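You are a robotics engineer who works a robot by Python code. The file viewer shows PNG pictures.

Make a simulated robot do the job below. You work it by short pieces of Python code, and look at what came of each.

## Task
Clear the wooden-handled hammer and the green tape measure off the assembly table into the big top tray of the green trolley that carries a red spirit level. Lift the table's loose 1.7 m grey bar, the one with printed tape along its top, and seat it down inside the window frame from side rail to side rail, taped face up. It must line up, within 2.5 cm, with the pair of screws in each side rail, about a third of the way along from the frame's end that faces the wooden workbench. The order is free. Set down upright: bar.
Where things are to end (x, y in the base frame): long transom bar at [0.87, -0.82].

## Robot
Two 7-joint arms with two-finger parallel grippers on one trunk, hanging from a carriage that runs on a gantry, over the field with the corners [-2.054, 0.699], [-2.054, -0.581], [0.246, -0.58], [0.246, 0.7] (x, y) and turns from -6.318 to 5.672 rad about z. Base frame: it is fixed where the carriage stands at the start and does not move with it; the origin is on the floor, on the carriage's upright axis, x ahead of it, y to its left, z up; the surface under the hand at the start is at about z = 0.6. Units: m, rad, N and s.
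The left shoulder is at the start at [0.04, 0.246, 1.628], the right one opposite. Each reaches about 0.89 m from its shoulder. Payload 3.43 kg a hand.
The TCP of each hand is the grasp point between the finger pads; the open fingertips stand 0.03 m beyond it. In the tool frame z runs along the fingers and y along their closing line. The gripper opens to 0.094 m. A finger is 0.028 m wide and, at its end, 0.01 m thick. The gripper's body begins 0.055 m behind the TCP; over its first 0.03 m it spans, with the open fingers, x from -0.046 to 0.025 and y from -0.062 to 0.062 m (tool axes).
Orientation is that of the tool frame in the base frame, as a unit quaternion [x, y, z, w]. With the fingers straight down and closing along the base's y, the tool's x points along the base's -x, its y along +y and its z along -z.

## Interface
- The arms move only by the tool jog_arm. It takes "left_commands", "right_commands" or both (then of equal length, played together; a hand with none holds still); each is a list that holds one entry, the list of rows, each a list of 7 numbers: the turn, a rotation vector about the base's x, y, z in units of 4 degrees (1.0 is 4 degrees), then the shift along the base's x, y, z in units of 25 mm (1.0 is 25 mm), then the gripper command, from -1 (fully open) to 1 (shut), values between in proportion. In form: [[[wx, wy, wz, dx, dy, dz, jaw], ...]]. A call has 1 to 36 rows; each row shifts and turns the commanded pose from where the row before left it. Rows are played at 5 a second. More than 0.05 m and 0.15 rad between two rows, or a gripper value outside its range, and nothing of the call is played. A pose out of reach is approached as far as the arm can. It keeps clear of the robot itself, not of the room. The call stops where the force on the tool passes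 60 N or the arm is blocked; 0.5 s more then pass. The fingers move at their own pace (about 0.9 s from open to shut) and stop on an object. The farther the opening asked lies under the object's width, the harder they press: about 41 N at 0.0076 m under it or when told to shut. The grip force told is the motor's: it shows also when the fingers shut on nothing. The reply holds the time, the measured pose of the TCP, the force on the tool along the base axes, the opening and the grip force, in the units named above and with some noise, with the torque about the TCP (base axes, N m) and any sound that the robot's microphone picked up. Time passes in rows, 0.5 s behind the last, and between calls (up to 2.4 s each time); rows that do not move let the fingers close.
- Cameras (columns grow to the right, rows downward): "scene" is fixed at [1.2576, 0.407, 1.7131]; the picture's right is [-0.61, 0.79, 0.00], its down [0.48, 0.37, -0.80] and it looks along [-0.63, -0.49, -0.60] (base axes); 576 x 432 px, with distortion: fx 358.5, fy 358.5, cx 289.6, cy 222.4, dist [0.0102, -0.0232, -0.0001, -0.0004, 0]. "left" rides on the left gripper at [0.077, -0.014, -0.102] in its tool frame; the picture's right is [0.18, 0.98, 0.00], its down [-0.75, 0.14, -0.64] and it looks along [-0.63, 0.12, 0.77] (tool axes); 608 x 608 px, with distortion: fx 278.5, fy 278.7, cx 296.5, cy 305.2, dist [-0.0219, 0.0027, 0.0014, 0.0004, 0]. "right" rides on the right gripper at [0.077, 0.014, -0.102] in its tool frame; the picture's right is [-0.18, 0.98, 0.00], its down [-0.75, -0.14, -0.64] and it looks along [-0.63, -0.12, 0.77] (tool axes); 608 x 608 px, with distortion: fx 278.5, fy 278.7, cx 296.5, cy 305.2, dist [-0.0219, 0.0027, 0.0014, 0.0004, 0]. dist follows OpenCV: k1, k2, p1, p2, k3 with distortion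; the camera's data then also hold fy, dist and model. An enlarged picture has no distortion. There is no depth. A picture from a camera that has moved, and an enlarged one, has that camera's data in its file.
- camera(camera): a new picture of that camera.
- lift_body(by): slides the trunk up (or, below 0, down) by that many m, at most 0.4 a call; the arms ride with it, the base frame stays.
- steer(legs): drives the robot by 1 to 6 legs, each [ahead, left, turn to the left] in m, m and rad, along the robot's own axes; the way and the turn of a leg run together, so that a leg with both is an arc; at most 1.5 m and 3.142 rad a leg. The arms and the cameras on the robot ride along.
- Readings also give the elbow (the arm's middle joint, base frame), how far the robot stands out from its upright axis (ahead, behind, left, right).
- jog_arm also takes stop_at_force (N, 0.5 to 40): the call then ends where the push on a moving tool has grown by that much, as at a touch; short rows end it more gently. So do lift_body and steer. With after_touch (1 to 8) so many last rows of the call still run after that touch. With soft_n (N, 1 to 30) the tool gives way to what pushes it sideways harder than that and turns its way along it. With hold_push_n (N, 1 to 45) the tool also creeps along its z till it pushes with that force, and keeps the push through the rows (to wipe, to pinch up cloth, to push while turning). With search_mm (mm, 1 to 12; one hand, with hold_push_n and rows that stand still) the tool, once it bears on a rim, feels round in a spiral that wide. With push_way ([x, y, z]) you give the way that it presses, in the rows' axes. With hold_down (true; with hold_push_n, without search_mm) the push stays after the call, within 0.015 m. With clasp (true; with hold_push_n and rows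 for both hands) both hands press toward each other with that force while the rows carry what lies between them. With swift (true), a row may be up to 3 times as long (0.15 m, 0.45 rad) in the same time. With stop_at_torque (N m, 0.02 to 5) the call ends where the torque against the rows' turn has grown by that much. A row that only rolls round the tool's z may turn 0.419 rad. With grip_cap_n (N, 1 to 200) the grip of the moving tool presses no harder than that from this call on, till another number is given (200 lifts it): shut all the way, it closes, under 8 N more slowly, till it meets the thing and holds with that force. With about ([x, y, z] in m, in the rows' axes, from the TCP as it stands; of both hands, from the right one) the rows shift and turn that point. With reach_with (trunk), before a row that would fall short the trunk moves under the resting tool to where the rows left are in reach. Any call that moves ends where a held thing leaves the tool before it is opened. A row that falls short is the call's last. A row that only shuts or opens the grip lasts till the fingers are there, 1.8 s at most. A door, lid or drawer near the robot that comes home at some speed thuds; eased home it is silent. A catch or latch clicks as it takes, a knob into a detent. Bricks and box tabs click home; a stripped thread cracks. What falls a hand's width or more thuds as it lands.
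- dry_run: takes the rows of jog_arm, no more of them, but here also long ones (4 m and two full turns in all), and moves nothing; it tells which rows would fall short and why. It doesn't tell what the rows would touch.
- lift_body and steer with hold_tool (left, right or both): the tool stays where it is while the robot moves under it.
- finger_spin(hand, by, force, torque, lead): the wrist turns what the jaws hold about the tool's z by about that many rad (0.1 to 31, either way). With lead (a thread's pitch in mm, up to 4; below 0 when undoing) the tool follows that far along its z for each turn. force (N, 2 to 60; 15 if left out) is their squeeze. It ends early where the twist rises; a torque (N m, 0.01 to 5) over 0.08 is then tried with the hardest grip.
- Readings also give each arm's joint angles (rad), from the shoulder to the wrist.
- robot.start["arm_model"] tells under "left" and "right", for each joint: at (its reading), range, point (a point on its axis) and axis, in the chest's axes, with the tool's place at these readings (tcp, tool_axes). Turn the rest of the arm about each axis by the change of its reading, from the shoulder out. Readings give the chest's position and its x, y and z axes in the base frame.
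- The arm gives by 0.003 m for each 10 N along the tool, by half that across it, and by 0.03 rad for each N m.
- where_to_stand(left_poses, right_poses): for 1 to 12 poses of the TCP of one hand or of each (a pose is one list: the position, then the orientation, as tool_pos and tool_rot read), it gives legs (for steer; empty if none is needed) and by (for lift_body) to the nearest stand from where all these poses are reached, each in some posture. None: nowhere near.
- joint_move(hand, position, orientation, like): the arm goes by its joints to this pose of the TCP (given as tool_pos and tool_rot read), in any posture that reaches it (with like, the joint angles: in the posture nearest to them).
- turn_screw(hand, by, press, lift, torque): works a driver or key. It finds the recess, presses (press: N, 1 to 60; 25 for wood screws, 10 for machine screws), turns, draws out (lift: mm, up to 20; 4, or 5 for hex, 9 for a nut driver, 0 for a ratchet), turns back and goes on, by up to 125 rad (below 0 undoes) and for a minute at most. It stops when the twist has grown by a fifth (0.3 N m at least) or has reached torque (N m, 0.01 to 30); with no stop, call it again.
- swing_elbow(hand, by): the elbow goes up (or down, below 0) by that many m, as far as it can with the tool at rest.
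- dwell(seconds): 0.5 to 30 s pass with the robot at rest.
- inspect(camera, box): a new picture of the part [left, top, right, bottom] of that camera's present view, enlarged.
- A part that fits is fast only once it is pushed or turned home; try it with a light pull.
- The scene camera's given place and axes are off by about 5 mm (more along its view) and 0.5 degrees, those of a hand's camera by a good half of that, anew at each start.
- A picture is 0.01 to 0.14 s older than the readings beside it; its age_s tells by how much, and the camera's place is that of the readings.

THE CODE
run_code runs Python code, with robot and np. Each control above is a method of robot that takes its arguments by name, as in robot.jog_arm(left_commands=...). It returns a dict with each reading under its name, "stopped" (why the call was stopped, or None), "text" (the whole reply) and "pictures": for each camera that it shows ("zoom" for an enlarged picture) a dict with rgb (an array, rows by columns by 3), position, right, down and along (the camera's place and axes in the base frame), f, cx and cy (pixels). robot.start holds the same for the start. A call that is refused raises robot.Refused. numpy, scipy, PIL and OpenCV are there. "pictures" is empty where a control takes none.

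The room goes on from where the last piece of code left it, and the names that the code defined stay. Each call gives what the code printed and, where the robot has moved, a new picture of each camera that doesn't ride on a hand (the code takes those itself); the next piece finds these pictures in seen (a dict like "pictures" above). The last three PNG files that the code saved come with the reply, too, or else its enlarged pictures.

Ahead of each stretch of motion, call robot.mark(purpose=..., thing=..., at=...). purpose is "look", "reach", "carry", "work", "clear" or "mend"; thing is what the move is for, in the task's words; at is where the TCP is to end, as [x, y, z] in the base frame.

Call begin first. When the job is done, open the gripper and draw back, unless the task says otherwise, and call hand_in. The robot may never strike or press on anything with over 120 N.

Request:
begin()

```text
The code runs in /workdir/runs/start0.
t: 0.0
left_tool_pos: [0.4979, 0.1419, 1.201]
left_tool_rot: [-0.001, 1.0, -0.001, 0.001]
left_ft_force: [-0.5, 0.6, -0.8]
left_ft_torque: [0.0, 0.0, 0.0]
left_grip_width: 0.0942
left_grip_force: 0.1
left_joint angles: [0.244, -0.087, -0.162, 1.632, -0.14, -1.89, 0.311]
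left_elbow: [0.1528, 0.2123, 1.3081]
right_tool_pos: [0.5898, -0.3013, 1.1354]
right_tool_rot: [0.0, 1.0, 0.0, 0.0]
right_ft_force: [1.0, 1.0, -0.4]
right_ft_torque: [-0.01, 0.0, -0.05]
right_grip_width: 0.0941
right_grip_force: 0.0
right_joint angles: [0.499, 0.047, 0.084, 1.098, 0.021, -1.599, -0.117]
right_elbow: [0.2273, -0.2685, 1.3458]
trunk travel left (down, up): [-0.781, 0.0]
robot x, y, heading: [-0.0021, -0.0017, 0.002]
stands out: [0.636, 0.094, 0.308, 0.363]
chest position: [0.0003, -0.0005, 1.6282]
chest axes: [[1.0, 0.0, 0.0], [0.0, 1.0, 0.0], [0.0, 0.0, 1.0]]
at 0 s; pictures: scene
```

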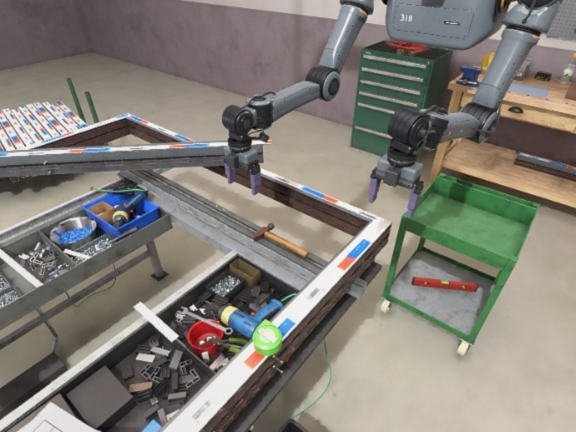

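```python
import json
print(robot.start.keys())
print(robot.start['text'])
print(json.dumps(robot.start['arm_model'],default=str)[:4000])
from PIL import Image
P={}
for c in ['scene','left','right']:
    r=robot.camera(camera=c)
    p=r['pictures'][c]; P[c]=p
    print(c,{k:v for k,v in p.items() if k!='rgb'})
    Image.fromarray(p['rgb']).resize((p['rgb'].shape[1]*2,p['rgb'].shape[0]*2),Image.LANCZOS).save(c+'0.png')
```

```text
dict_keys(['stopped', 'text', 't', 'left_tool_pos', 'left_tool_rot', 'left_ft_force', 'left_ft_torque', 'left_grip_width', 'left_grip_force', 'left_joint angles', 'left_elbow', 'right_tool_pos', 'right_tool_rot', 'right_ft_force', 'right_ft_torque', 'right_grip_width', 'right_grip_force', 'right_joint angles', 'right_elbow', 'trunk travel left (down, up)', 'robot x, y, heading', 'stands out', 'chest position', 'chest axes', 'pictures', 'arm_model'])
t: 0.0
left_tool_pos: [0.4979, 0.1419, 1.201]
left_tool_rot: [-0.001, 1.0, -0.001, 0.001]
left_ft_force: [-0.5, 0.6, -0.8]
left_ft_torque: [0.0, 0.0, 0.0]
left_grip_width: 0.0942
left_grip_force: 0.1
left_joint angles: [0.244, -0.087, -0.162, 1.632, -0.14, -1.89, 0.311]
left_elbow: [0.1528, 0.2123, 1.3081]
right_tool_pos: [0.5898, -0.3013, 1.1354]
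right_tool_rot: [0.0, 1.0, 0.0, 0.0]
right_ft_force: [1.0, 1.0, -0.4]
right_ft_torque: [-0.01, 0.0, -0.05]
right_grip_width: 0.0941
right_grip_force: 0.0
right_joint angles: [0.499, 0.047, 0.084, 1.098, 0.021, -1.599, -0.117]
right_elbow: [0.2273, -0.2685, 1.3458]
trunk travel left (down, up): [-0.781, 0.0]
robot x, y, heading: [-0.0021, -0.0017, 0.002]
stands out: [0.636, 0.094, 0.308, 0.363]
chest position: [0.0003, -0.0005, 1.6282]
chest axes: [[1.0, 0.0, 0.0], [0.0, 1.0, 0.0], [0.0, 0.0, 1.0]]
{"left": {"at": [0.24504, -0.08657, -0.16179, 1.63223, -0.13928, -1.89106, 0.31049], "range": [[-1.15192, 2.96706], [-0.40143, 2.56563], [-2.56563, 2.56563], [0.03491, 2.51327], [-1.46608, 1.46608], [-2.00713, 2.00713], [-3.00197, 3.00197]], "point": [[0.04, 0.1732, 0.0], [0.04, 0.2462, 0.0], [0.0646, 0.2374, -0.0982], [0.1517, 0.2119, -0.3195], [0.4264, 0.165, -0.261], [0.4971, 0.1423, -0.2364], [0.4971, 0.1423, -0.2914]], "axis": [[0.0, -1.0, 0.0], [0.9701, 0.0, 0.2426], [-0.2417, 0.0865, 0.9665], [-0.177, -0.9832, 0.0437], [-0.2997, 0.0961, 0.9492], [-0.3055, -0.9522, 0.0], [0.0, 0.0, 1.0]], "slides": [false, false, false, false, false, false, false], "tcp": [0.4971, 0.1423, -0.4264], "tool_axes": [[-1.0, -0.0001, 0.0], [-0.0001, 1.0, 0.0], [0.0, 0.0, -1.0]]}, "right": {"at": [0.49986, 0.04643, 0.08378, 1.09711, 0.02129, -1.5989, -0.11694], "range": [[-1.15192, 2.96706], [-0.40143, 2.56563], [-2.56563, 2.56563], [0.03491, 2.51327], [-1.46608, 1.46608], [-2.00713, 2.00713], [-3.00197, 3.00197]], "point": [[0.04, -0.1732, 0.0], [0.04, -0.2462, 0.0], [0.0887, -0.2509, -0.0891], [0.2295, -0.2645, -0.282], [0.512, -0.2917, -0.3053], [0.5896, -0.3008, -0.3031], [0.5896, -0.3008, -0.3581]], "axis": [[0.0, -1.0, 0.0], [-0.8777, 0.0, -0.4793], [0.4788, -0.0464, -0.8767], [-0.0957, -0.9954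, 0.0005], [0.028, -0.0032, -0.9996], [-0.1168, -0.9932, -0.0001], [0.0, 0.0001, -1.0]], "slides": [false, false, false, false, false, false, false], "tcp": [0.5896, -0.3008, -0.4931], "tool_axes": [[-1.0, 0.0001, 0.0], [0.0001, 1.0, 0.0001], [0.0, 0.0001, -1.0]]}}
scene {'position': array([1.2576, 0.407 , 1.7131]), 'right': array([-0.6143,  0.7891,  0.    ]), 'down': array([ 0.477 ,  0.3713, -0.7966]), 'along': array([-0.6286, -0.4894, -0.6044]), 'f': 358.5, 'cx': 289.6, 'cy': 222.4, 'fy': 358.5, 'dist': array([ 0.0102, -0.0232, -0.0001, -0.0004,  0.    ]), 'model': 'radial', 'age_s': 0.044}
left {'position': array([0.4194, 0.1291, 1.302 ]), 'right': array([-1.844e-01,  9.829e-01, -7.000e-04]), 'down': array([0.7537, 0.1419, 0.6417]), 'along': array([ 0.6308,  0.1178, -0.767 ]), 'f': 278.5, 'cx': 296.5, 'cy': 305.2, 'fy': 278.7, 'dist': array([-0.0219,  0.0027,  0.0014,  0.0004,  0.    ]), 'model': 'radial', 'age_s': 0.029}
right {'position': array([ 0.5119, -0.2855,  1.2366]), 'right': array([0.1845, 0.9828, 0.0017]), 'down': array([ 0.7532, -0.1425,  0.6422]), 'along': array([ 0.6314, -0.1172, -0.7665]), 'f': 278.5, 'cx': 296.5, 'cy': 305.2, 'fy': 278.7, 'dist': array([-0.0219,  0.0027,  0.0014,  0.0004,  0.    ]), 'model': 'radial', 'age_s': 0.032}
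at 0 s; pictures: scene0.png, left0.png, right0.png
```

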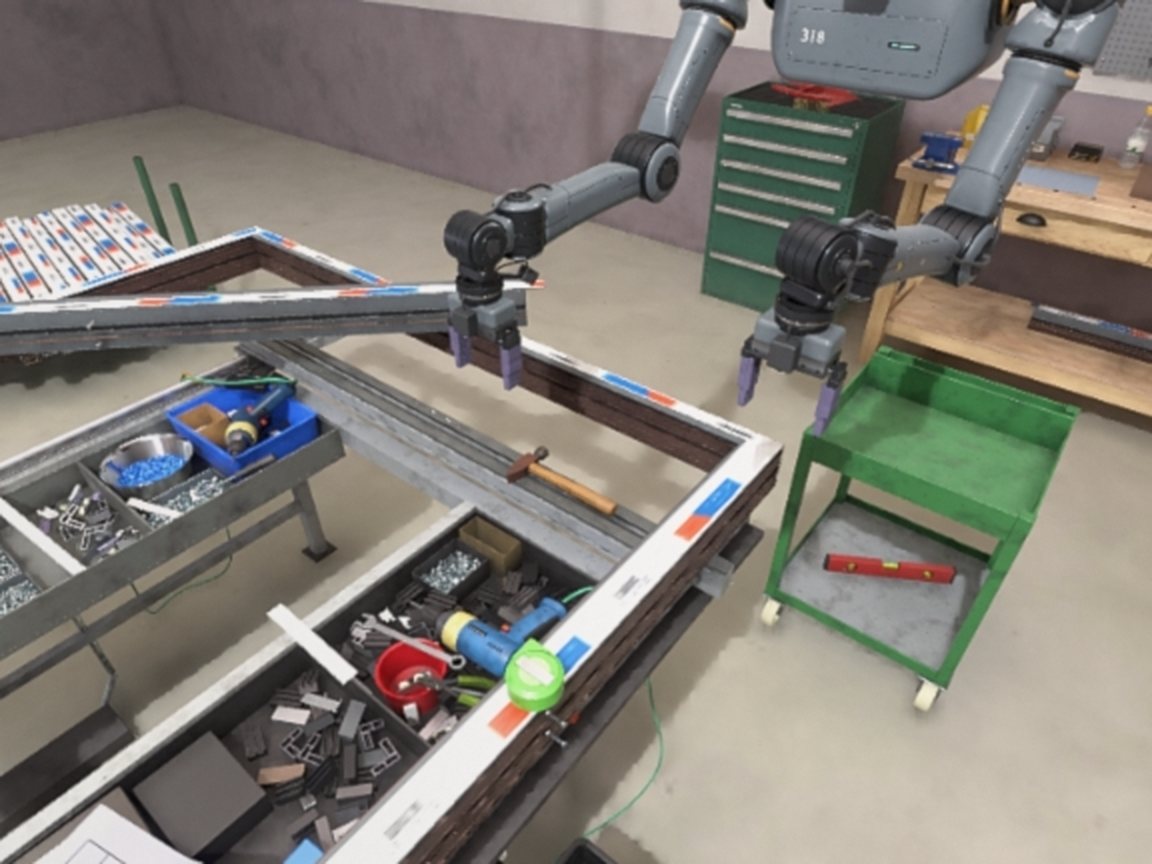

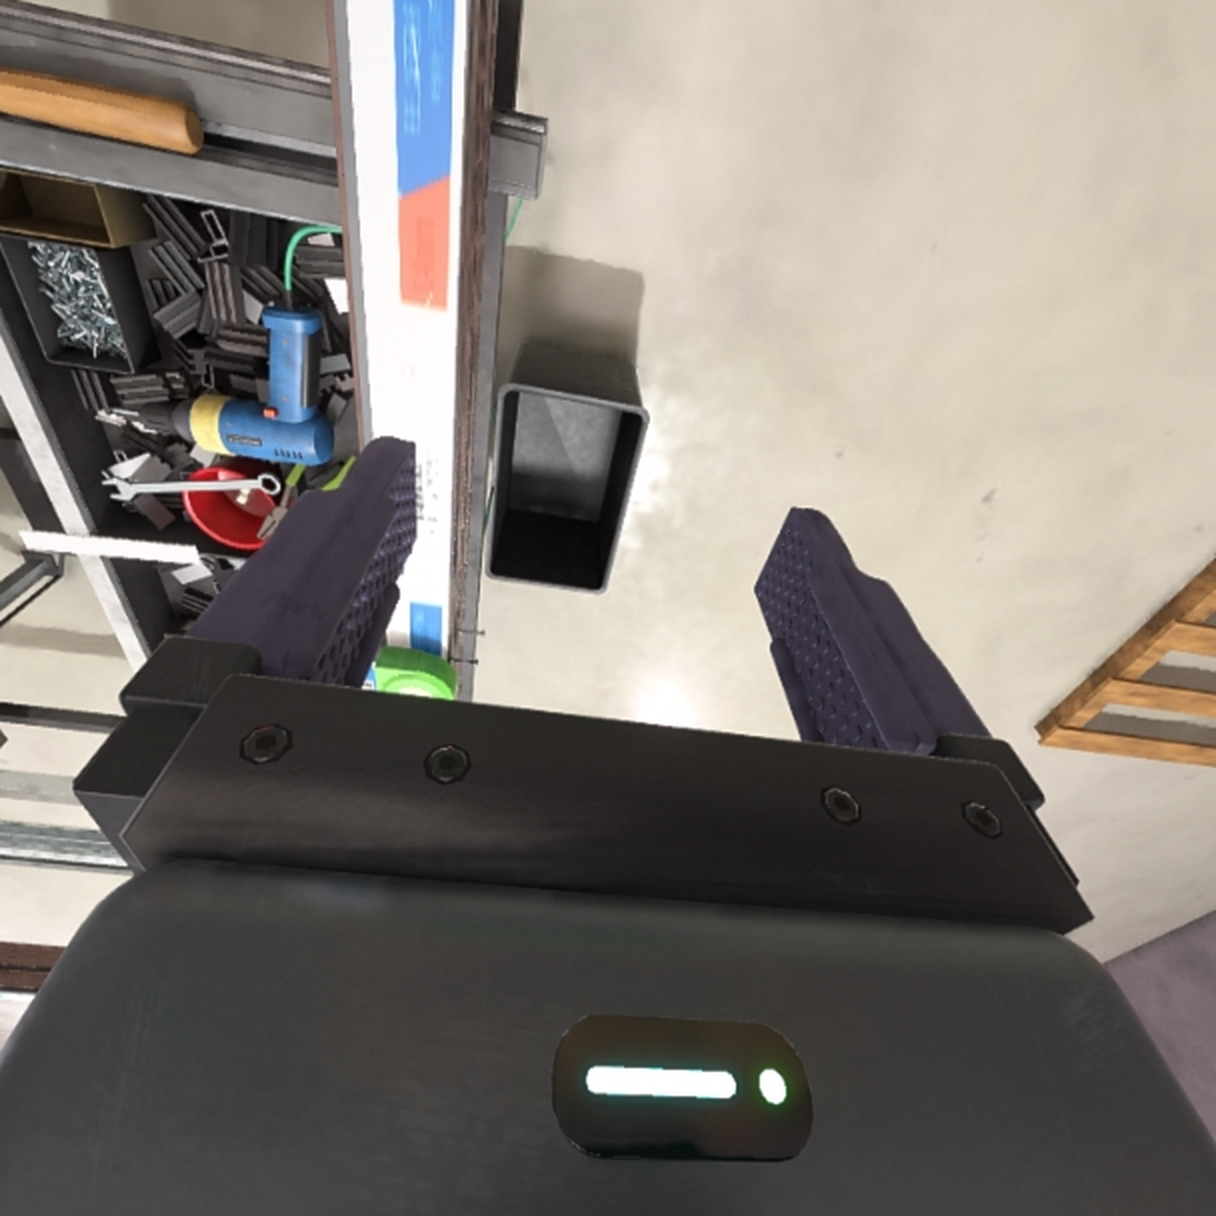

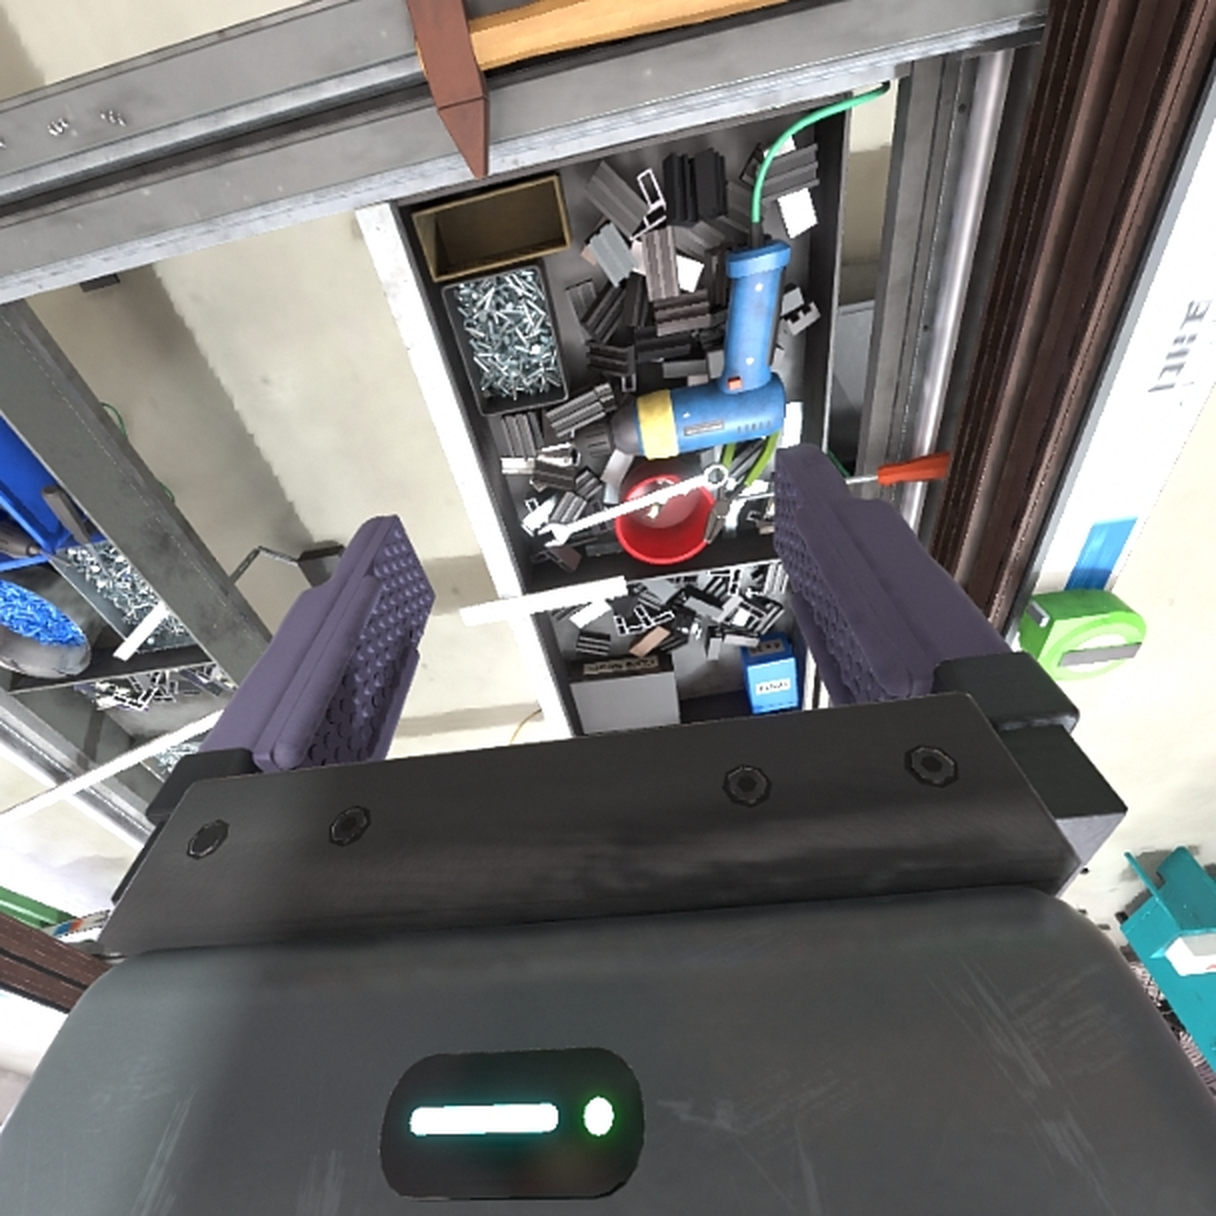

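```python
import cv2
from scipy.spatial.transform import Rotation as Rot
def ray(p,u,v):
    f=p['f']; fy=p.get('fy',f)
    if p.get('dist') is not None:
        K=np.array([[f,0,p['cx']],[0,fy,p['cy']],[0,0,1.]])
        x,y=cv2.undistortPoints(np.array([[[u,v]]],float),K,np.array(p['dist'],float))[0,0]
    else:
        x,y=(u-p['cx'])/f,(v-p['cy'])/fy
    d=np.array(p['right'])*x+np.array(p['down'])*y+np.array(p['along'])
    return np.array(p['position']),d/np.linalg.norm(d)
def onz(p,u,v,z):
    o,d=ray(p,u,v); return o+d*(z-o[2])/d[2]
def proj(p,X):
    X=np.array(X,float)-p['position']
    x,y,z=X@p['right'],X@p['down'],X@p['along']
    x/=z;y/=z
    if p.get('dist') is not None:
        k1,k2,p1,p2,k3=p['dist']; r2=x*x+y*y; s=1+k1*r2+k2*r2*r2+k3*r2**3
        x,y=x*s+2*p1*x*y+p2*(r2+2*x*x),y*s+p1*(r2+2*y*y)+2*p2*x*y
    return np.array([p['f']*x+p['cx'],p.get('fy',p['f'])*y+p['cy']])
def tri(*obs):
    A=np.zeros((3,3));b=np.zeros(3);rs=[]
    for p,u,v in obs:
        o,d=ray(p,u,v);M=np.eye(3)-np.outer(d,d);A+=M;b+=M@o;rs.append((o,M))
    X=np.linalg.solve(A,b)
    return X,[round(float(np.linalg.norm(M@(X-o))),4) for o,M in rs]
Z={}
def zoom(name,cam,box):
    r=robot.inspect(camera=cam,box=box); p=r['pictures']['zoom']; Z[name]=p
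    Image.fromarray(p['rgb']).save(name+'.png'); print(name,p['rgb'].shape,p['f'],p['cx'],p['cy'])
    return p
np.set_printoptions(precision=4,suppress=True)
zoom('s_bar','scene',[0,90,160,210])
zoom('s_bar2','scene',[140,100,300,220])
zoom('s_tape','scene',[215,295,335,385])
```

```text
s_bar (435, 576, 3) 1276.1 1036.5 476.4
s_bar2 (435, 576, 3) 1292.0 538.4 442.2
s_tape (435, 576, 3) 1722.4 358.0 -347.1
at 0 s; pictures: s_bar.png, s_bar2.png, s_tape.png
```

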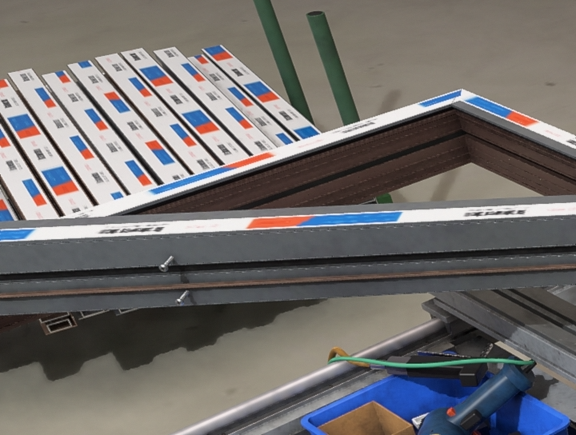

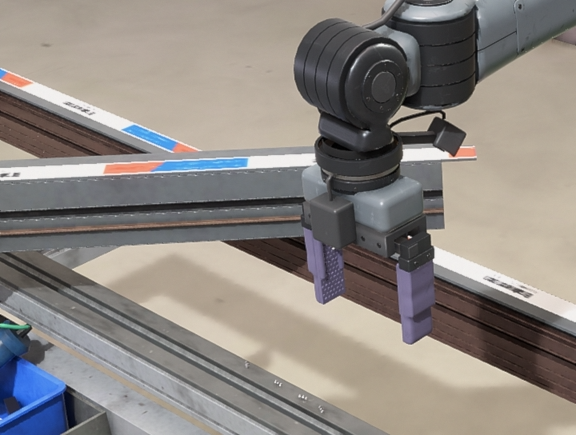

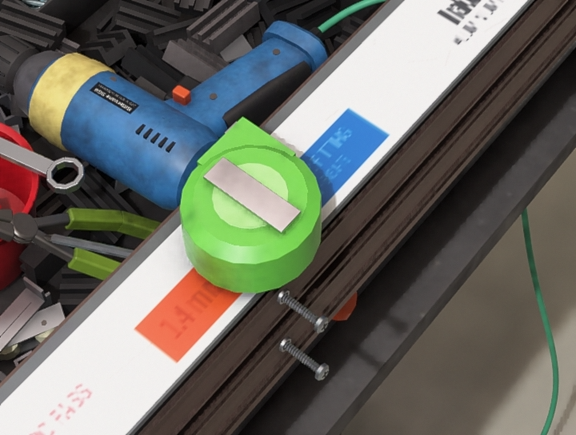

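```python
zoom('s_ham','scene',[235,205,325,272])
zoom('s_corner','scene',[320,185,410,290])
zoom('s_trol','scene',[370,160,560,365])
```

```text
s_ham (435, 576, 3) 2293.4 349.3 114.5
s_corner (435, 576, 3) 1485.2 -24.3 155.0
s_trol (435, 576, 3) 757.4 -58.2 132.0
at 0 s; pictures: s_ham.png, s_corner.png, s_trol.png
```

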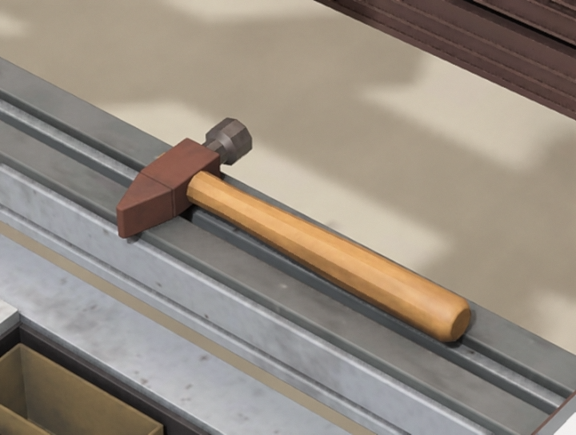

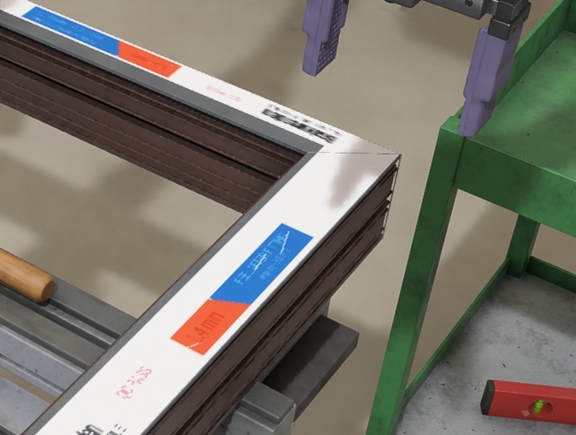

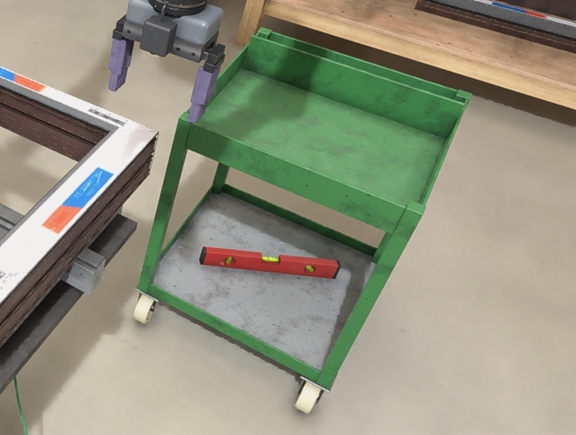

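```python
zoom('l_tape','left',[170,280,270,380])
zoom('r_tape','right',[490,250,600,360])
zoom('s_end','scene',[215,125,285,185])
```

```text
l_tape (608, 608, 3) 1682.1 768.2 154.0
r_tape (608, 608, 3) 1469.0 -1030.3 307.7
s_end (435, 576, 3) 2602.7 575.1 706.3
at 0 s; pictures: l_tape.png, r_tape.png, s_end.png
```

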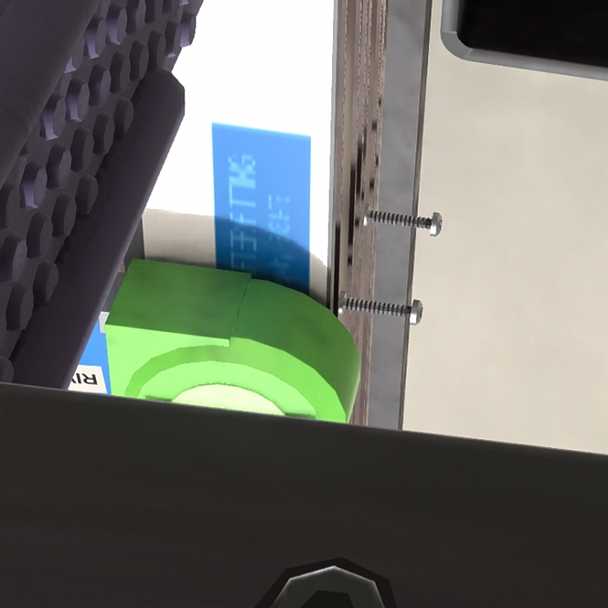

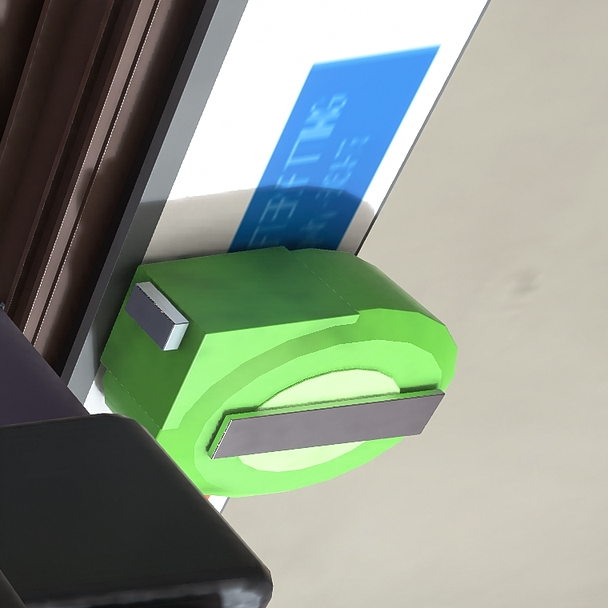

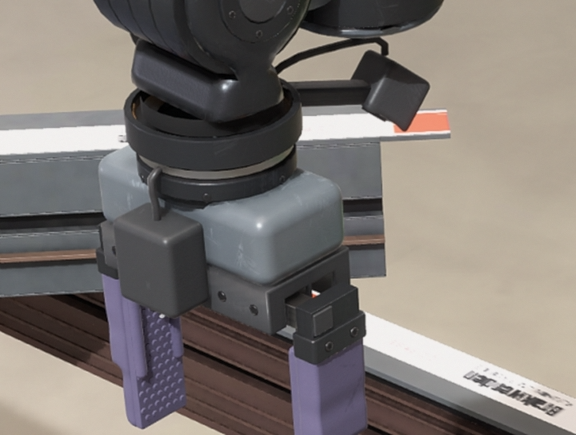

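```python
S=Z['s_tape'];L=Z['l_tape'];R=Z['r_tape']
print('blue in',tri((S,349,108),(L,212,123),(R,314,64)), tri((L,212,123),(R,314,64)))
print('blue out',tri((S,389,133),(L,311,136),(R,440,45)), tri((L,311,136),(R,440,45)))
print('screw1 head',tri((S,322,325),(L,416,311)),'base',tri((S,284,297),(L,343,301)))
print('screw2 head',tri((S,322,372),(L,436,223)),'base',tri((S,286,345),(L,367,216)))
print('tape corner',tri((S,244,117),(L,105,323),(R,204,333)))
print('clip',tri((S,219,158),(R,230,418)),tri((S,300,210),(R,444,392)),tri((S,203,178),(R,213,459)),tri((S,282,232),(R,420,434)))
print('ham pein tip top',tri((Z['s_ham'],118,208),(P['right'],487/2,178/2)))
print('ham handle end',tri((Z['s_ham'],461,323),(P['left'],195/2,130/2)))
print('orange', tri((Z['s_corner'],171,338),(P['left'],402/2,302/2)), tri((Z['s_corner'],203,355),(P['left'],447/2,310/2)))
zoom('r_ham','right',[180,0,400,110])
zoom('l_ham','left',[0,0,130,130])
zoom('r_far','right',[0,400,110,510])
```

```text
blue in (array([0.7652, 0.0192, 0.9076]), [0.0028, 0.0037, 0.0016]) (array([0.7682, 0.0216, 0.9035]), [0.0014, 0.0014])
blue out (array([0.7649, 0.0483, 0.9078]), [0.0032, 0.0042, 0.0016]) (array([0.7681, 0.0513, 0.9034]), [0.0015, 0.0015])
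screw1 head (array([0.8652, 0.0809, 0.8775]), [0.0034, 0.0034]) base (array([0.8651, 0.0549, 0.8776]), [0.0036, 0.0036])
screw2 head (array([0.8651, 0.0806, 0.831 ]), [0.0038, 0.0038]) base (array([0.8655, 0.0551, 0.8319]), [0.0036, 0.0036])
tape corner (array([ 0.825 , -0.0069,  0.9394]), [0.0029, 0.004, 0.0017])
clip (array([0.855 , 0.0023, 0.947 ]), [0.0017, 0.0017]) (array([0.8541, 0.0559, 0.9474]), [0.0008, 0.0008]) (array([0.8704, 0.0035, 0.9475]), [0.0008, 0.0008]) (array([0.8701, 0.0568, 0.9475]), [0.0005, 0.0005])
ham pein tip top (array([ 0.5128, -0.3458,  0.8467]), [0.0007, 0.0007])
ham handle end (array([ 0.4542, -0.1345,  0.8276]), [0.0037, 0.0037])
orange (array([0.5148, 0.0215, 0.9107]), [0.0025, 0.0025]) (array([0.5145, 0.0497, 0.9099]), [0.0022, 0.0022])
r_ham (608, 608, 3) 747.3 322.5 875.7
l_ham (608, 608, 3) 1200.6 1337.3 1377.3
r_far (608, 608, 3) 1449.6 1590.1 -491.4
at 0 s; pictures: r_ham.png, l_ham.png, r_far.png
```

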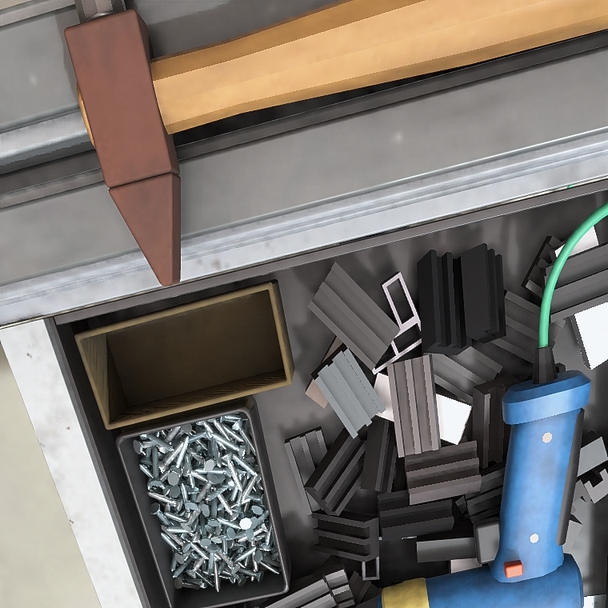

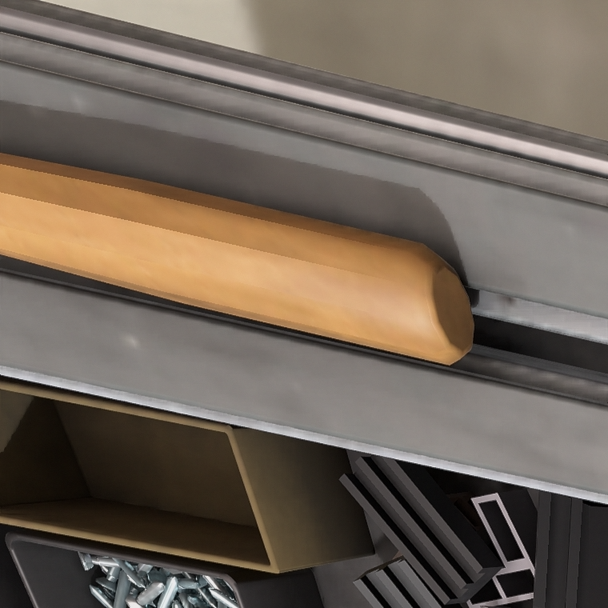

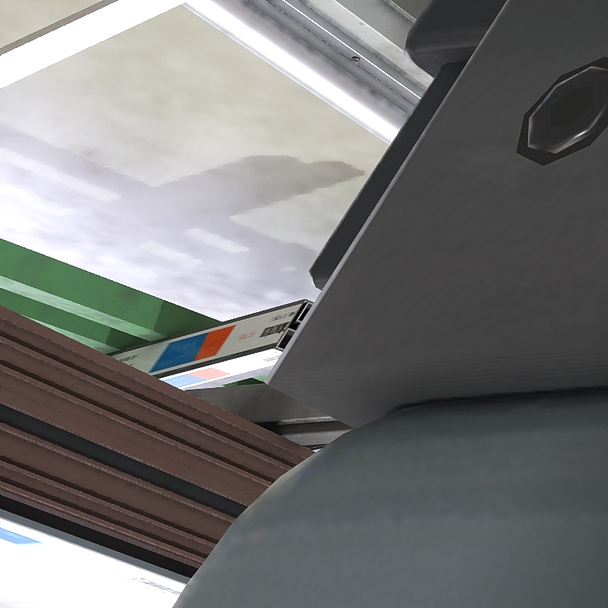

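```python
zt=0.906
print('near outer',onz(Z['s_corner'],401,154,zt),'inner',onz(Z['s_corner'],308,152,zt))
print('far outer',onz(Z['s_bar'],462,89,zt),'inner',onz(Z['s_bar'],455,104,zt))
print('far rail outer',onz(Z['s_bar'],110,202,zt),'inner',onz(Z['s_bar'],135,211,zt))
print('near rail s_tape outer',onz(S,533,0,zt),onz(S,125,435,zt),'inner',onz(S,385,0,zt),onz(S,0,378,zt))
for nm,pt in [('s_bar',(0,315)),('s_bar',(576,286)),('s_bar2',(0,252)),('s_bar2',(300,236)),('s_end',(386,275))]:
    print('bar bottom',onz(Z[nm],*pt,zt))
a=onz(Z['s_bar'],0,315,zt);b=onz(Z['s_end'],386,275,zt)
d=(a-b);d/=np.linalg.norm(d);n=np.cross([0,0,1],d);print(d,n,np.degrees(np.arctan2(d[1],d[0])))
def onplane(p,u,v,p0,n):
    o,dd=ray(p,u,v);return o+dd*((p0-o)@n)/(dd@n)
for nm,pt in [('s_end',(381,143)),('s_end',(451,137)),('s_bar',(0,241)),('s_bar',(576,215)),('s_bar',(171,260)),('s_bar',(187,294))]:
    X=onplane(Z[nm],*pt,b,n);print(pt,X,(X-b)@d)
T=Z['s_trol']
print('wheels',onz(T,142,324,0),onz(T,305,413,0))
for z in [0.6,0.65,0.7,0.75,0.8]:
    print(z,[onz(T,*q,z)[:2] for q in [(181,117),(423,210),(471,94),(260,29)]])
```

```text
near outer [0.1819 0.0546 0.906 ] inner [ 0.2306 -0.0129  0.906 ]
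far outer [ 0.1516 -1.7242  0.906 ] inner [ 0.1989 -1.6704  0.906 ]
far rail outer [ 0.7262 -1.7214  0.906 ] inner [ 0.717  -1.6609  0.906 ]
near rail s_tape outer [0.6299 0.0542 0.906 ] [0.9828 0.0498 0.906 ] inner [ 0.6856 -0.0174  0.906 ] [ 0.9999 -0.0199  0.906 ]
bar bottom [ 0.9532 -1.4796  0.906 ]
bar bottom [ 0.4629 -0.9719  0.906 ]
bar bottom [ 0.5239 -1.0393  0.906 ]
bar bottom [ 0.2575 -0.7671  0.906 ]
bar bottom [ 0.1248 -0.6322  0.906 ]
[ 0.699  -0.7151 -0.    ] [ 0.7151  0.699  -0.    ] -45.651490682856625
(381, 143) [ 0.1242 -0.6316  0.9994] -0.0009310826047776095
(451, 137) [ 0.093  -0.5997  1.0012] -0.04551068793902822
(0, 241) [ 0.9211 -1.4468  1.0057] 1.1390886870531471
(576, 215) [ 0.4459 -0.9607  1.0034] 0.4592619347758676
(171, 260) [ 0.7936 -1.3164  0.9694] 0.9566714852551234
(187, 294) [ 0.7931 -1.3159  0.9216] 0.9560902946383729
wheels [-0.166   0.0104 -0.    ] [-0.1629  0.4579  0.    ]
0.6 [array([-0.3158, -0.0611]), array([-0.3149,  0.4884]), array([-0.8757,  0.4924]), array([-0.8775, -0.0606])]
0.65 [array([-0.2452, -0.0401]), array([-0.2443,  0.4847]), array([-0.7799,  0.4886]), array([-0.7816, -0.0396])]
0.7 [array([-0.1745, -0.0191]), array([-0.1737,  0.4811]), array([-0.684 ,  0.4848]), array([-0.6857, -0.0186])]
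0.75 [array([-0.1038,  0.002 ]), array([-0.103 ,  0.4774]), array([-0.5882,  0.4809]), array([-0.5898,  0.0024])]
0.8 [array([-0.0331,  0.023 ]), array([-0.0324,  0.4737]), array([-0.4924,  0.4771]), array([-0.4939,  0.0234])]
at 0 s; pictures: none, as the robot has not moved
```

```python
from scipy.optimize import least_squares
AM=robot.start['arm_model']
def fk(hand,q,pts=False):
    m=AM[hand];Rr=np.eye(3);t=np.zeros(3);J=[]
    for i in range(7):
        a=np.array(m['axis'][i]);p=np.array(m['point'][i]);J.append(Rr@p+t)
        Ri=Rot.from_rotvec(a/np.linalg.norm(a)*(q[i]-m['at'][i])).as_matrix()
        t=t+Rr@(p-Ri@p);Rr=Rr@Ri
    out=(Rr@np.array(m['tcp'])+t,Rr@np.array(m['tool_axes']).T)
    return out+(J,) if pts else out
R0=Rot.from_quat([0,1,0,0])
def Ry(yaw,lean=0):  # degrees; lean about the tool's y
    return Rot.from_euler('z',yaw,degrees=True)*R0*Rot.from_euler('y',lean,degrees=True)
def ik(hand,pos,rot,base,q0=None):
    x,y,th,zc=base;Rb=Rot.from_euler('z',th)
    p=Rb.inv().apply(np.array(pos)-[x,y,zc]);Rt=(Rb.inv()*rot).as_matrix()
    rg=np.array(AM[hand]['range']);q0=np.array(AM[hand]['at'] if q0 is None else q0)
    def f(q):
        pp,RR=fk(hand,q);return np.r_[pp-p,0.3*Rot.from_matrix(RR@Rt.T).as_rotvec(),0.001*(q-q0)]
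    s=least_squares(f,np.clip(q0,rg[:,0]+.03,rg[:,1]-.03),bounds=(rg[:,0]+.02,rg[:,1]-.02))
    return s.x,np.linalg.norm(s.fun[:6])
pose=lambda p,r:[float(v) for v in list(p)+list(r.as_quat())]
print(robot.where_to_stand(left_poses=[pose([0.862,0.03,0.94],Ry(0))],right_poses=[pose([0.455,-0.305,0.845],Ry(90))])['text'])
for base in [(0.23,-0.08,0,1.45),(0.23,-0.08,0,1.40),(0.23,-0.05,-0.3,1.45),(0.2,0.0,-0.4,1.43)]:
    print(base,ik('left',[0.862,0.03,0.94],Ry(0),base),ik('right',[0.455,-0.305,0.845],Ry(-90),base))
# trunk bottom
for x in [0.0,0.05,0.1]:
    print(onplane(P['scene'],460,49,np.array([x,0,0]),np.array([1.,0,0])),onplane(P['scene'],395,40,np.array([x,0,0]),np.array([1.,0,0])))
zoom('s_trunk','scene',[340,0,576,177])
zoom('s_tray','scene',[395,165,550,280])
zoom('s_barscrew','scene',[0,135,80,195])
```

```text
legs: [[0.2462, -0.075, 0.0], [0.0, 0.0, -0.262]]
by: -0.3
(0.23, -0.08, 0, 1.45) (array([ 0.7613, -0.1473, -0.1701,  0.6077, -0.0635, -1.3798,  0.2865]), np.float64(2.2890340840942305e-05)) (array([-0.4595, -0.3814,  0.0694,  1.8545,  0.954 , -1.1915,  0.4117]), np.float64(8.376553754666132e-06))
(0.23, -0.08, 0, 1.4) (array([ 0.7087, -0.1406, -0.1637,  0.838 , -0.0865, -1.558 ,  0.3019]), np.float64(1.1710248769058341e-05)) (array([-0.5029,  0.0599, -0.3083,  2.0179,  1.0886, -1.462 ,  0.7838]), np.float64(1.919798723833895e-05))
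(0.23, -0.05, -0.3, 1.45) (array([ 0.4627,  0.0187,  0.0376,  1.1091, -0.0711, -1.5721,  0.3292]), np.float64(5.303861164407083e-06)) (array([-0.3017, -0.1603, -0.2311,  1.6979,  1.0203, -1.314 ,  0.4431]), np.float64(1.0146552758864792e-05))
(0.2, 0.0, -0.4, 1.43) (array([ 0.5266,  0.0377,  0.0667,  1.0659, -0.0413, -1.5937,  0.3647]), np.float64(6.112267544609573e-06)) (array([-0.1436, -0.0311, -0.3074,  1.6372,  0.8707, -1.4757,  0.6029]), np.float64(9.71095335141244e-06))
[0.     0.0863 1.474 ] [ 0.     -0.1266  1.4747]
[0.05   0.0991 1.4835] [ 0.05   -0.1054  1.4842]
[0.1    0.1118 1.493 ] [ 0.1    -0.0842  1.4936]
s_trunk (435, 576, 3) 857.6 -120.6 541.9
s_tray (435, 576, 3) 1326.6 -390.1 217.0
s_barscrew (435, 576, 3) 2537.8 2057.2 624.7
at 0 s; pictures: scene, s_trunk.png, s_tray.png, s_barscrew.png
```

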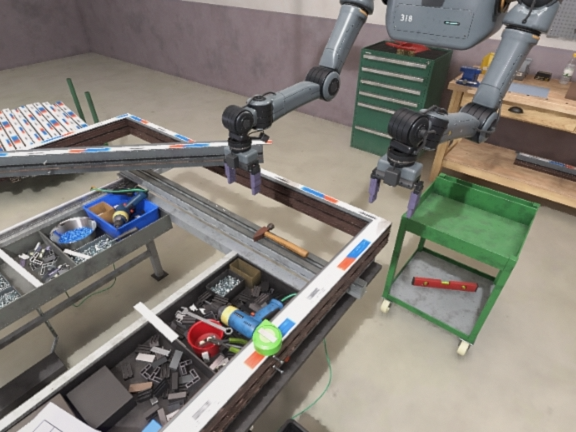

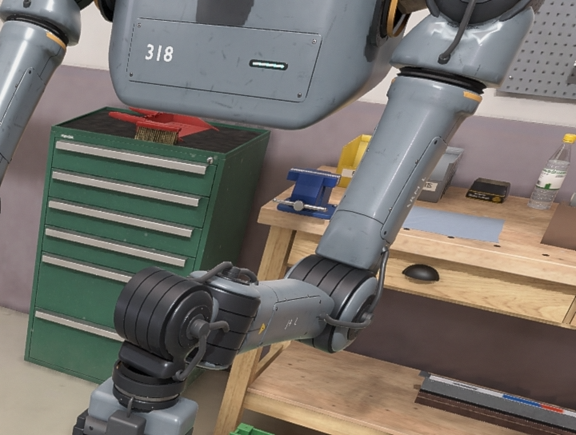

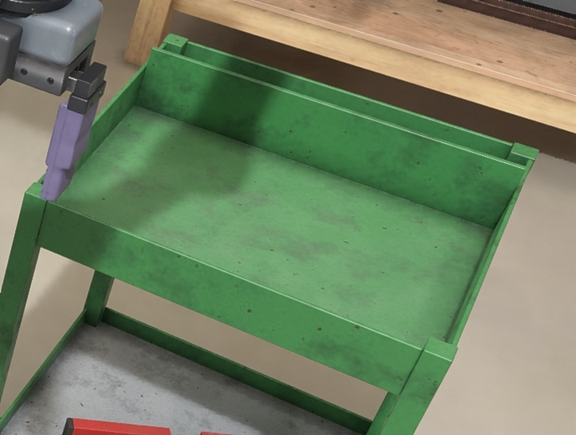

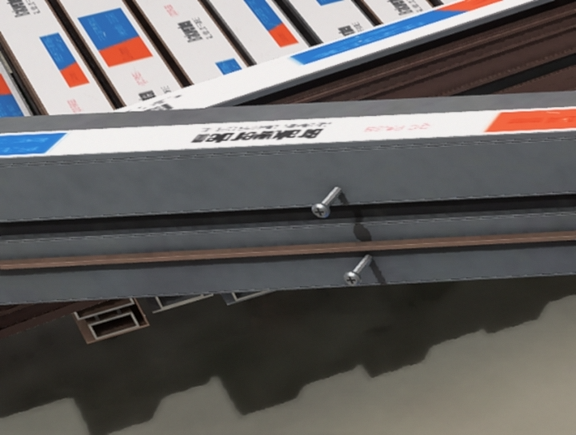

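```python
from scipy.interpolate import PchipInterpolator
ST=dict(robot.start)
def upd(r,show=True):
    for k,v in r.items():
        if k not in('pictures',): ST[k]=v
    if show:
        print('t',r.get('t'),'stopped',r.get('stopped'),'base',r.get('robot x, y, heading'),'chest',r.get('chest position'))
        for h in('left','right'):
            print(' ',h,r.get(h+'_tool_pos'),r.get(h+'_tool_rot'),'F',r.get(h+'_ft_force'),'T',r.get(h+'_ft_torque'),'w',r.get(h+'_grip_width'),r.get(h+'_grip_force'))
        for l in r['text'].split('\n'):
            if not l.startswith(('left_','right_','t:','trunk','robot x','stands','chest')): print('  >',l)
    return r
JAW={'left':-1.,'right':-1.}
jw=lambda w:float(np.clip(1-2*w/0.094,-1,1))
def cur(h): return np.array(ST[h+'_tool_pos'],float),Rot.from_quat(ST[h+'_tool_rot'])
def path(h,wps,n=None,step=0.035,astep=0.12,start=None):
    p0,r0=start or cur(h)
    ps=[p0]+[np.array(w[0],float) for w in wps]
    rv=[np.zeros(3)]+[((w[1]*r0.inv()).as_rotvec() if w[1] is not None else np.zeros(3)) for w in wps]
    js=[JAW[h]]+[w[2] for w in wps]
    s=np.r_[0,np.cumsum([max(np.linalg.norm(ps[i+1]-ps[i])/step,np.linalg.norm(rv[i+1]-rv[i])/astep,1e-3) for i in range(len(wps))])]
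    F=PchipInterpolator(s,np.c_[np.array(ps),np.array(rv),js])
    if n is None: n=max(3,int(np.ceil(s[-1]*1.15))+2)
    w=np.minimum(1,np.minimum(np.arange(1,n+1),np.arange(n,0,-1))/2.5);u=np.r_[0,np.cumsum(w)]/w.sum()*s[-1]
    V=F(u);rows=[]
    for i in range(n):
        dr=(Rot.from_rotvec(V[i+1,3:6])*Rot.from_rotvec(V[i,3:6]).inv()).as_rotvec()
        rows.append([float(x) for x in np.r_[np.degrees(dr)/4,(V[i+1,:3]-V[i,:3])/0.025,np.clip(V[i+1,6],-1,1)]])
    return rows
def jog(left=None,right=None,show=True,**kw):
    a={}
    if left is not None:a['left_commands']=[left]
    if right is not None:a['right_commands']=[right]
    r=robot.jog_arm(**a,**kw)
    if left is not None:JAW['left']=left[-1][6]
    if right is not None:JAW['right']=right[-1][6]
    return upd(r,show)
def dry(left=None,right=None):
    a={}
    if left is not None:a['left_commands']=[left]
    if right is not None:a['right_commands']=[right]
    print(robot.dry_run(**a)['text'])
def shot(name,cam,scale=2):
    p=robot.camera(camera=cam)['pictures'][cam];Z[name]=p
    Image.fromarray(p['rgb']).resize((p['rgb'].shape[1]*scale,p['rgb'].shape[0]*scale),Image.LANCZOS).save(name+'.png');return p
H=Z['s_ham'];RH=Z['r_ham']
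print('head top corners',tri((H,140,174),(RH,108,187)),tri((H,174,189),(RH,178,173)),tri((H,187,138),(RH,65,29)),tri((H,220,155),(RH,136,9)))
print('handle',onz(RH,160,97,0.828),onz(RH,400,38,0.828),onz(Z['l_ham'],0,205,0.828),onz(Z['l_ham'],420,300,0.828),onz(H,197,188,0.828),onz(H,450,316,0.828))
robot.mark(purpose='reach',thing='wooden-handled hammer',at=[0.455,-0.305,0.846])
upd(robot.lift_body(by=-0.19))
rows=path('right',[([0.455,-0.305,0.915],Ry(-90),jw(0.07))])
print(len(rows));dry(right=rows)
```

```text
head top corners (array([ 0.4777, -0.3625,  0.8423]), [0.0009, 0.0009]) (array([ 0.479 , -0.334 ,  0.8455]), [0.0012, 0.0012]) (array([ 0.4361, -0.3616,  0.8448]), [0.0015, 0.0015]) (array([ 0.4358, -0.3355,  0.8437]), [0.0018, 0.0018])
handle [ 0.4568 -0.3374  0.828 ] [ 0.4586 -0.2458  0.828 ] [ 0.4535 -0.2506  0.828 ] [ 0.4531 -0.1395  0.828 ] [ 0.4532 -0.3376  0.828 ] [ 0.4522 -0.147   0.828 ]
t 2.8 stopped None base [-0.0021, -0.0017, 0.002] chest [0.0003, 0.0003, 1.4377]
  left [0.4972, 0.1434, 1.0125] [-0.001, 1.0, -0.001, 0.001] F [0.6, -0.6, -1.2] T [0.02, 0.03, 0.02] w 0.0942 0.1
  right [0.589, -0.3014, 0.9453] [0.0, 1.0, 0.0, 0.0] F [-0.7, -0.4, 0.2] T [0.0, 0.02, -0.02] w 0.0941 0.0
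18
every row is in reach
at 3 s; pictures: scene
```

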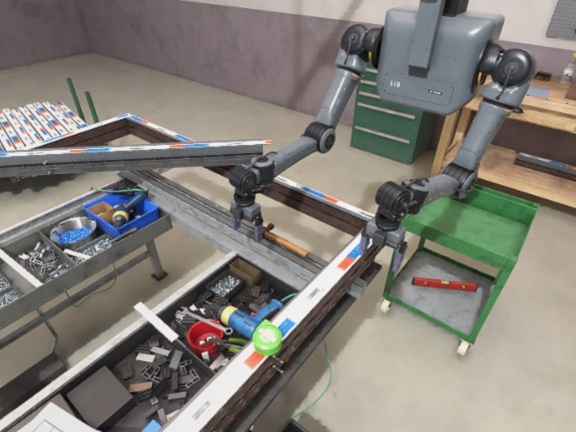

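```python
zoom('s_end2','scene',[220,125,290,178])
shot('r1','right')
jog(right=rows)
shot('r2','right')
zoom('s_ham2','scene',[225,185,325,260])
Image.fromarray(Z['s_end2']['rgb']).resize((1152,870),Image.LANCZOS).save('s_end2.png')
```

```text
s_end2 (435, 576, 3) 2947.0 572.0 799.7
t 6.9 stopped None base [-0.0021, -0.0017, 0.002] chest [0.0001, 0.0003, 1.4376]
  left [0.4966, 0.1425, 1.012] [-0.001, 1.0, -0.001, 0.001] F [0.4, -0.2, 0.5] T [-0.04, 0.03, -0.01] w 0.0942 0.0
  right [0.4557, -0.3045, 0.9139] [0.708, 0.707, -0.002, 0.0] F [0.2, -0.3, -0.1] T [-0.03, -0.01, 0.0] w 0.0704 0.1
  > right joints allow a turn about the tool's z of: [2.618, -5.585]
s_ham2 (435, 576, 3) 2065.8 371.7 217.0
at 7 s; pictures: scene, r2.png, s_ham2.png, s_end2.png
```

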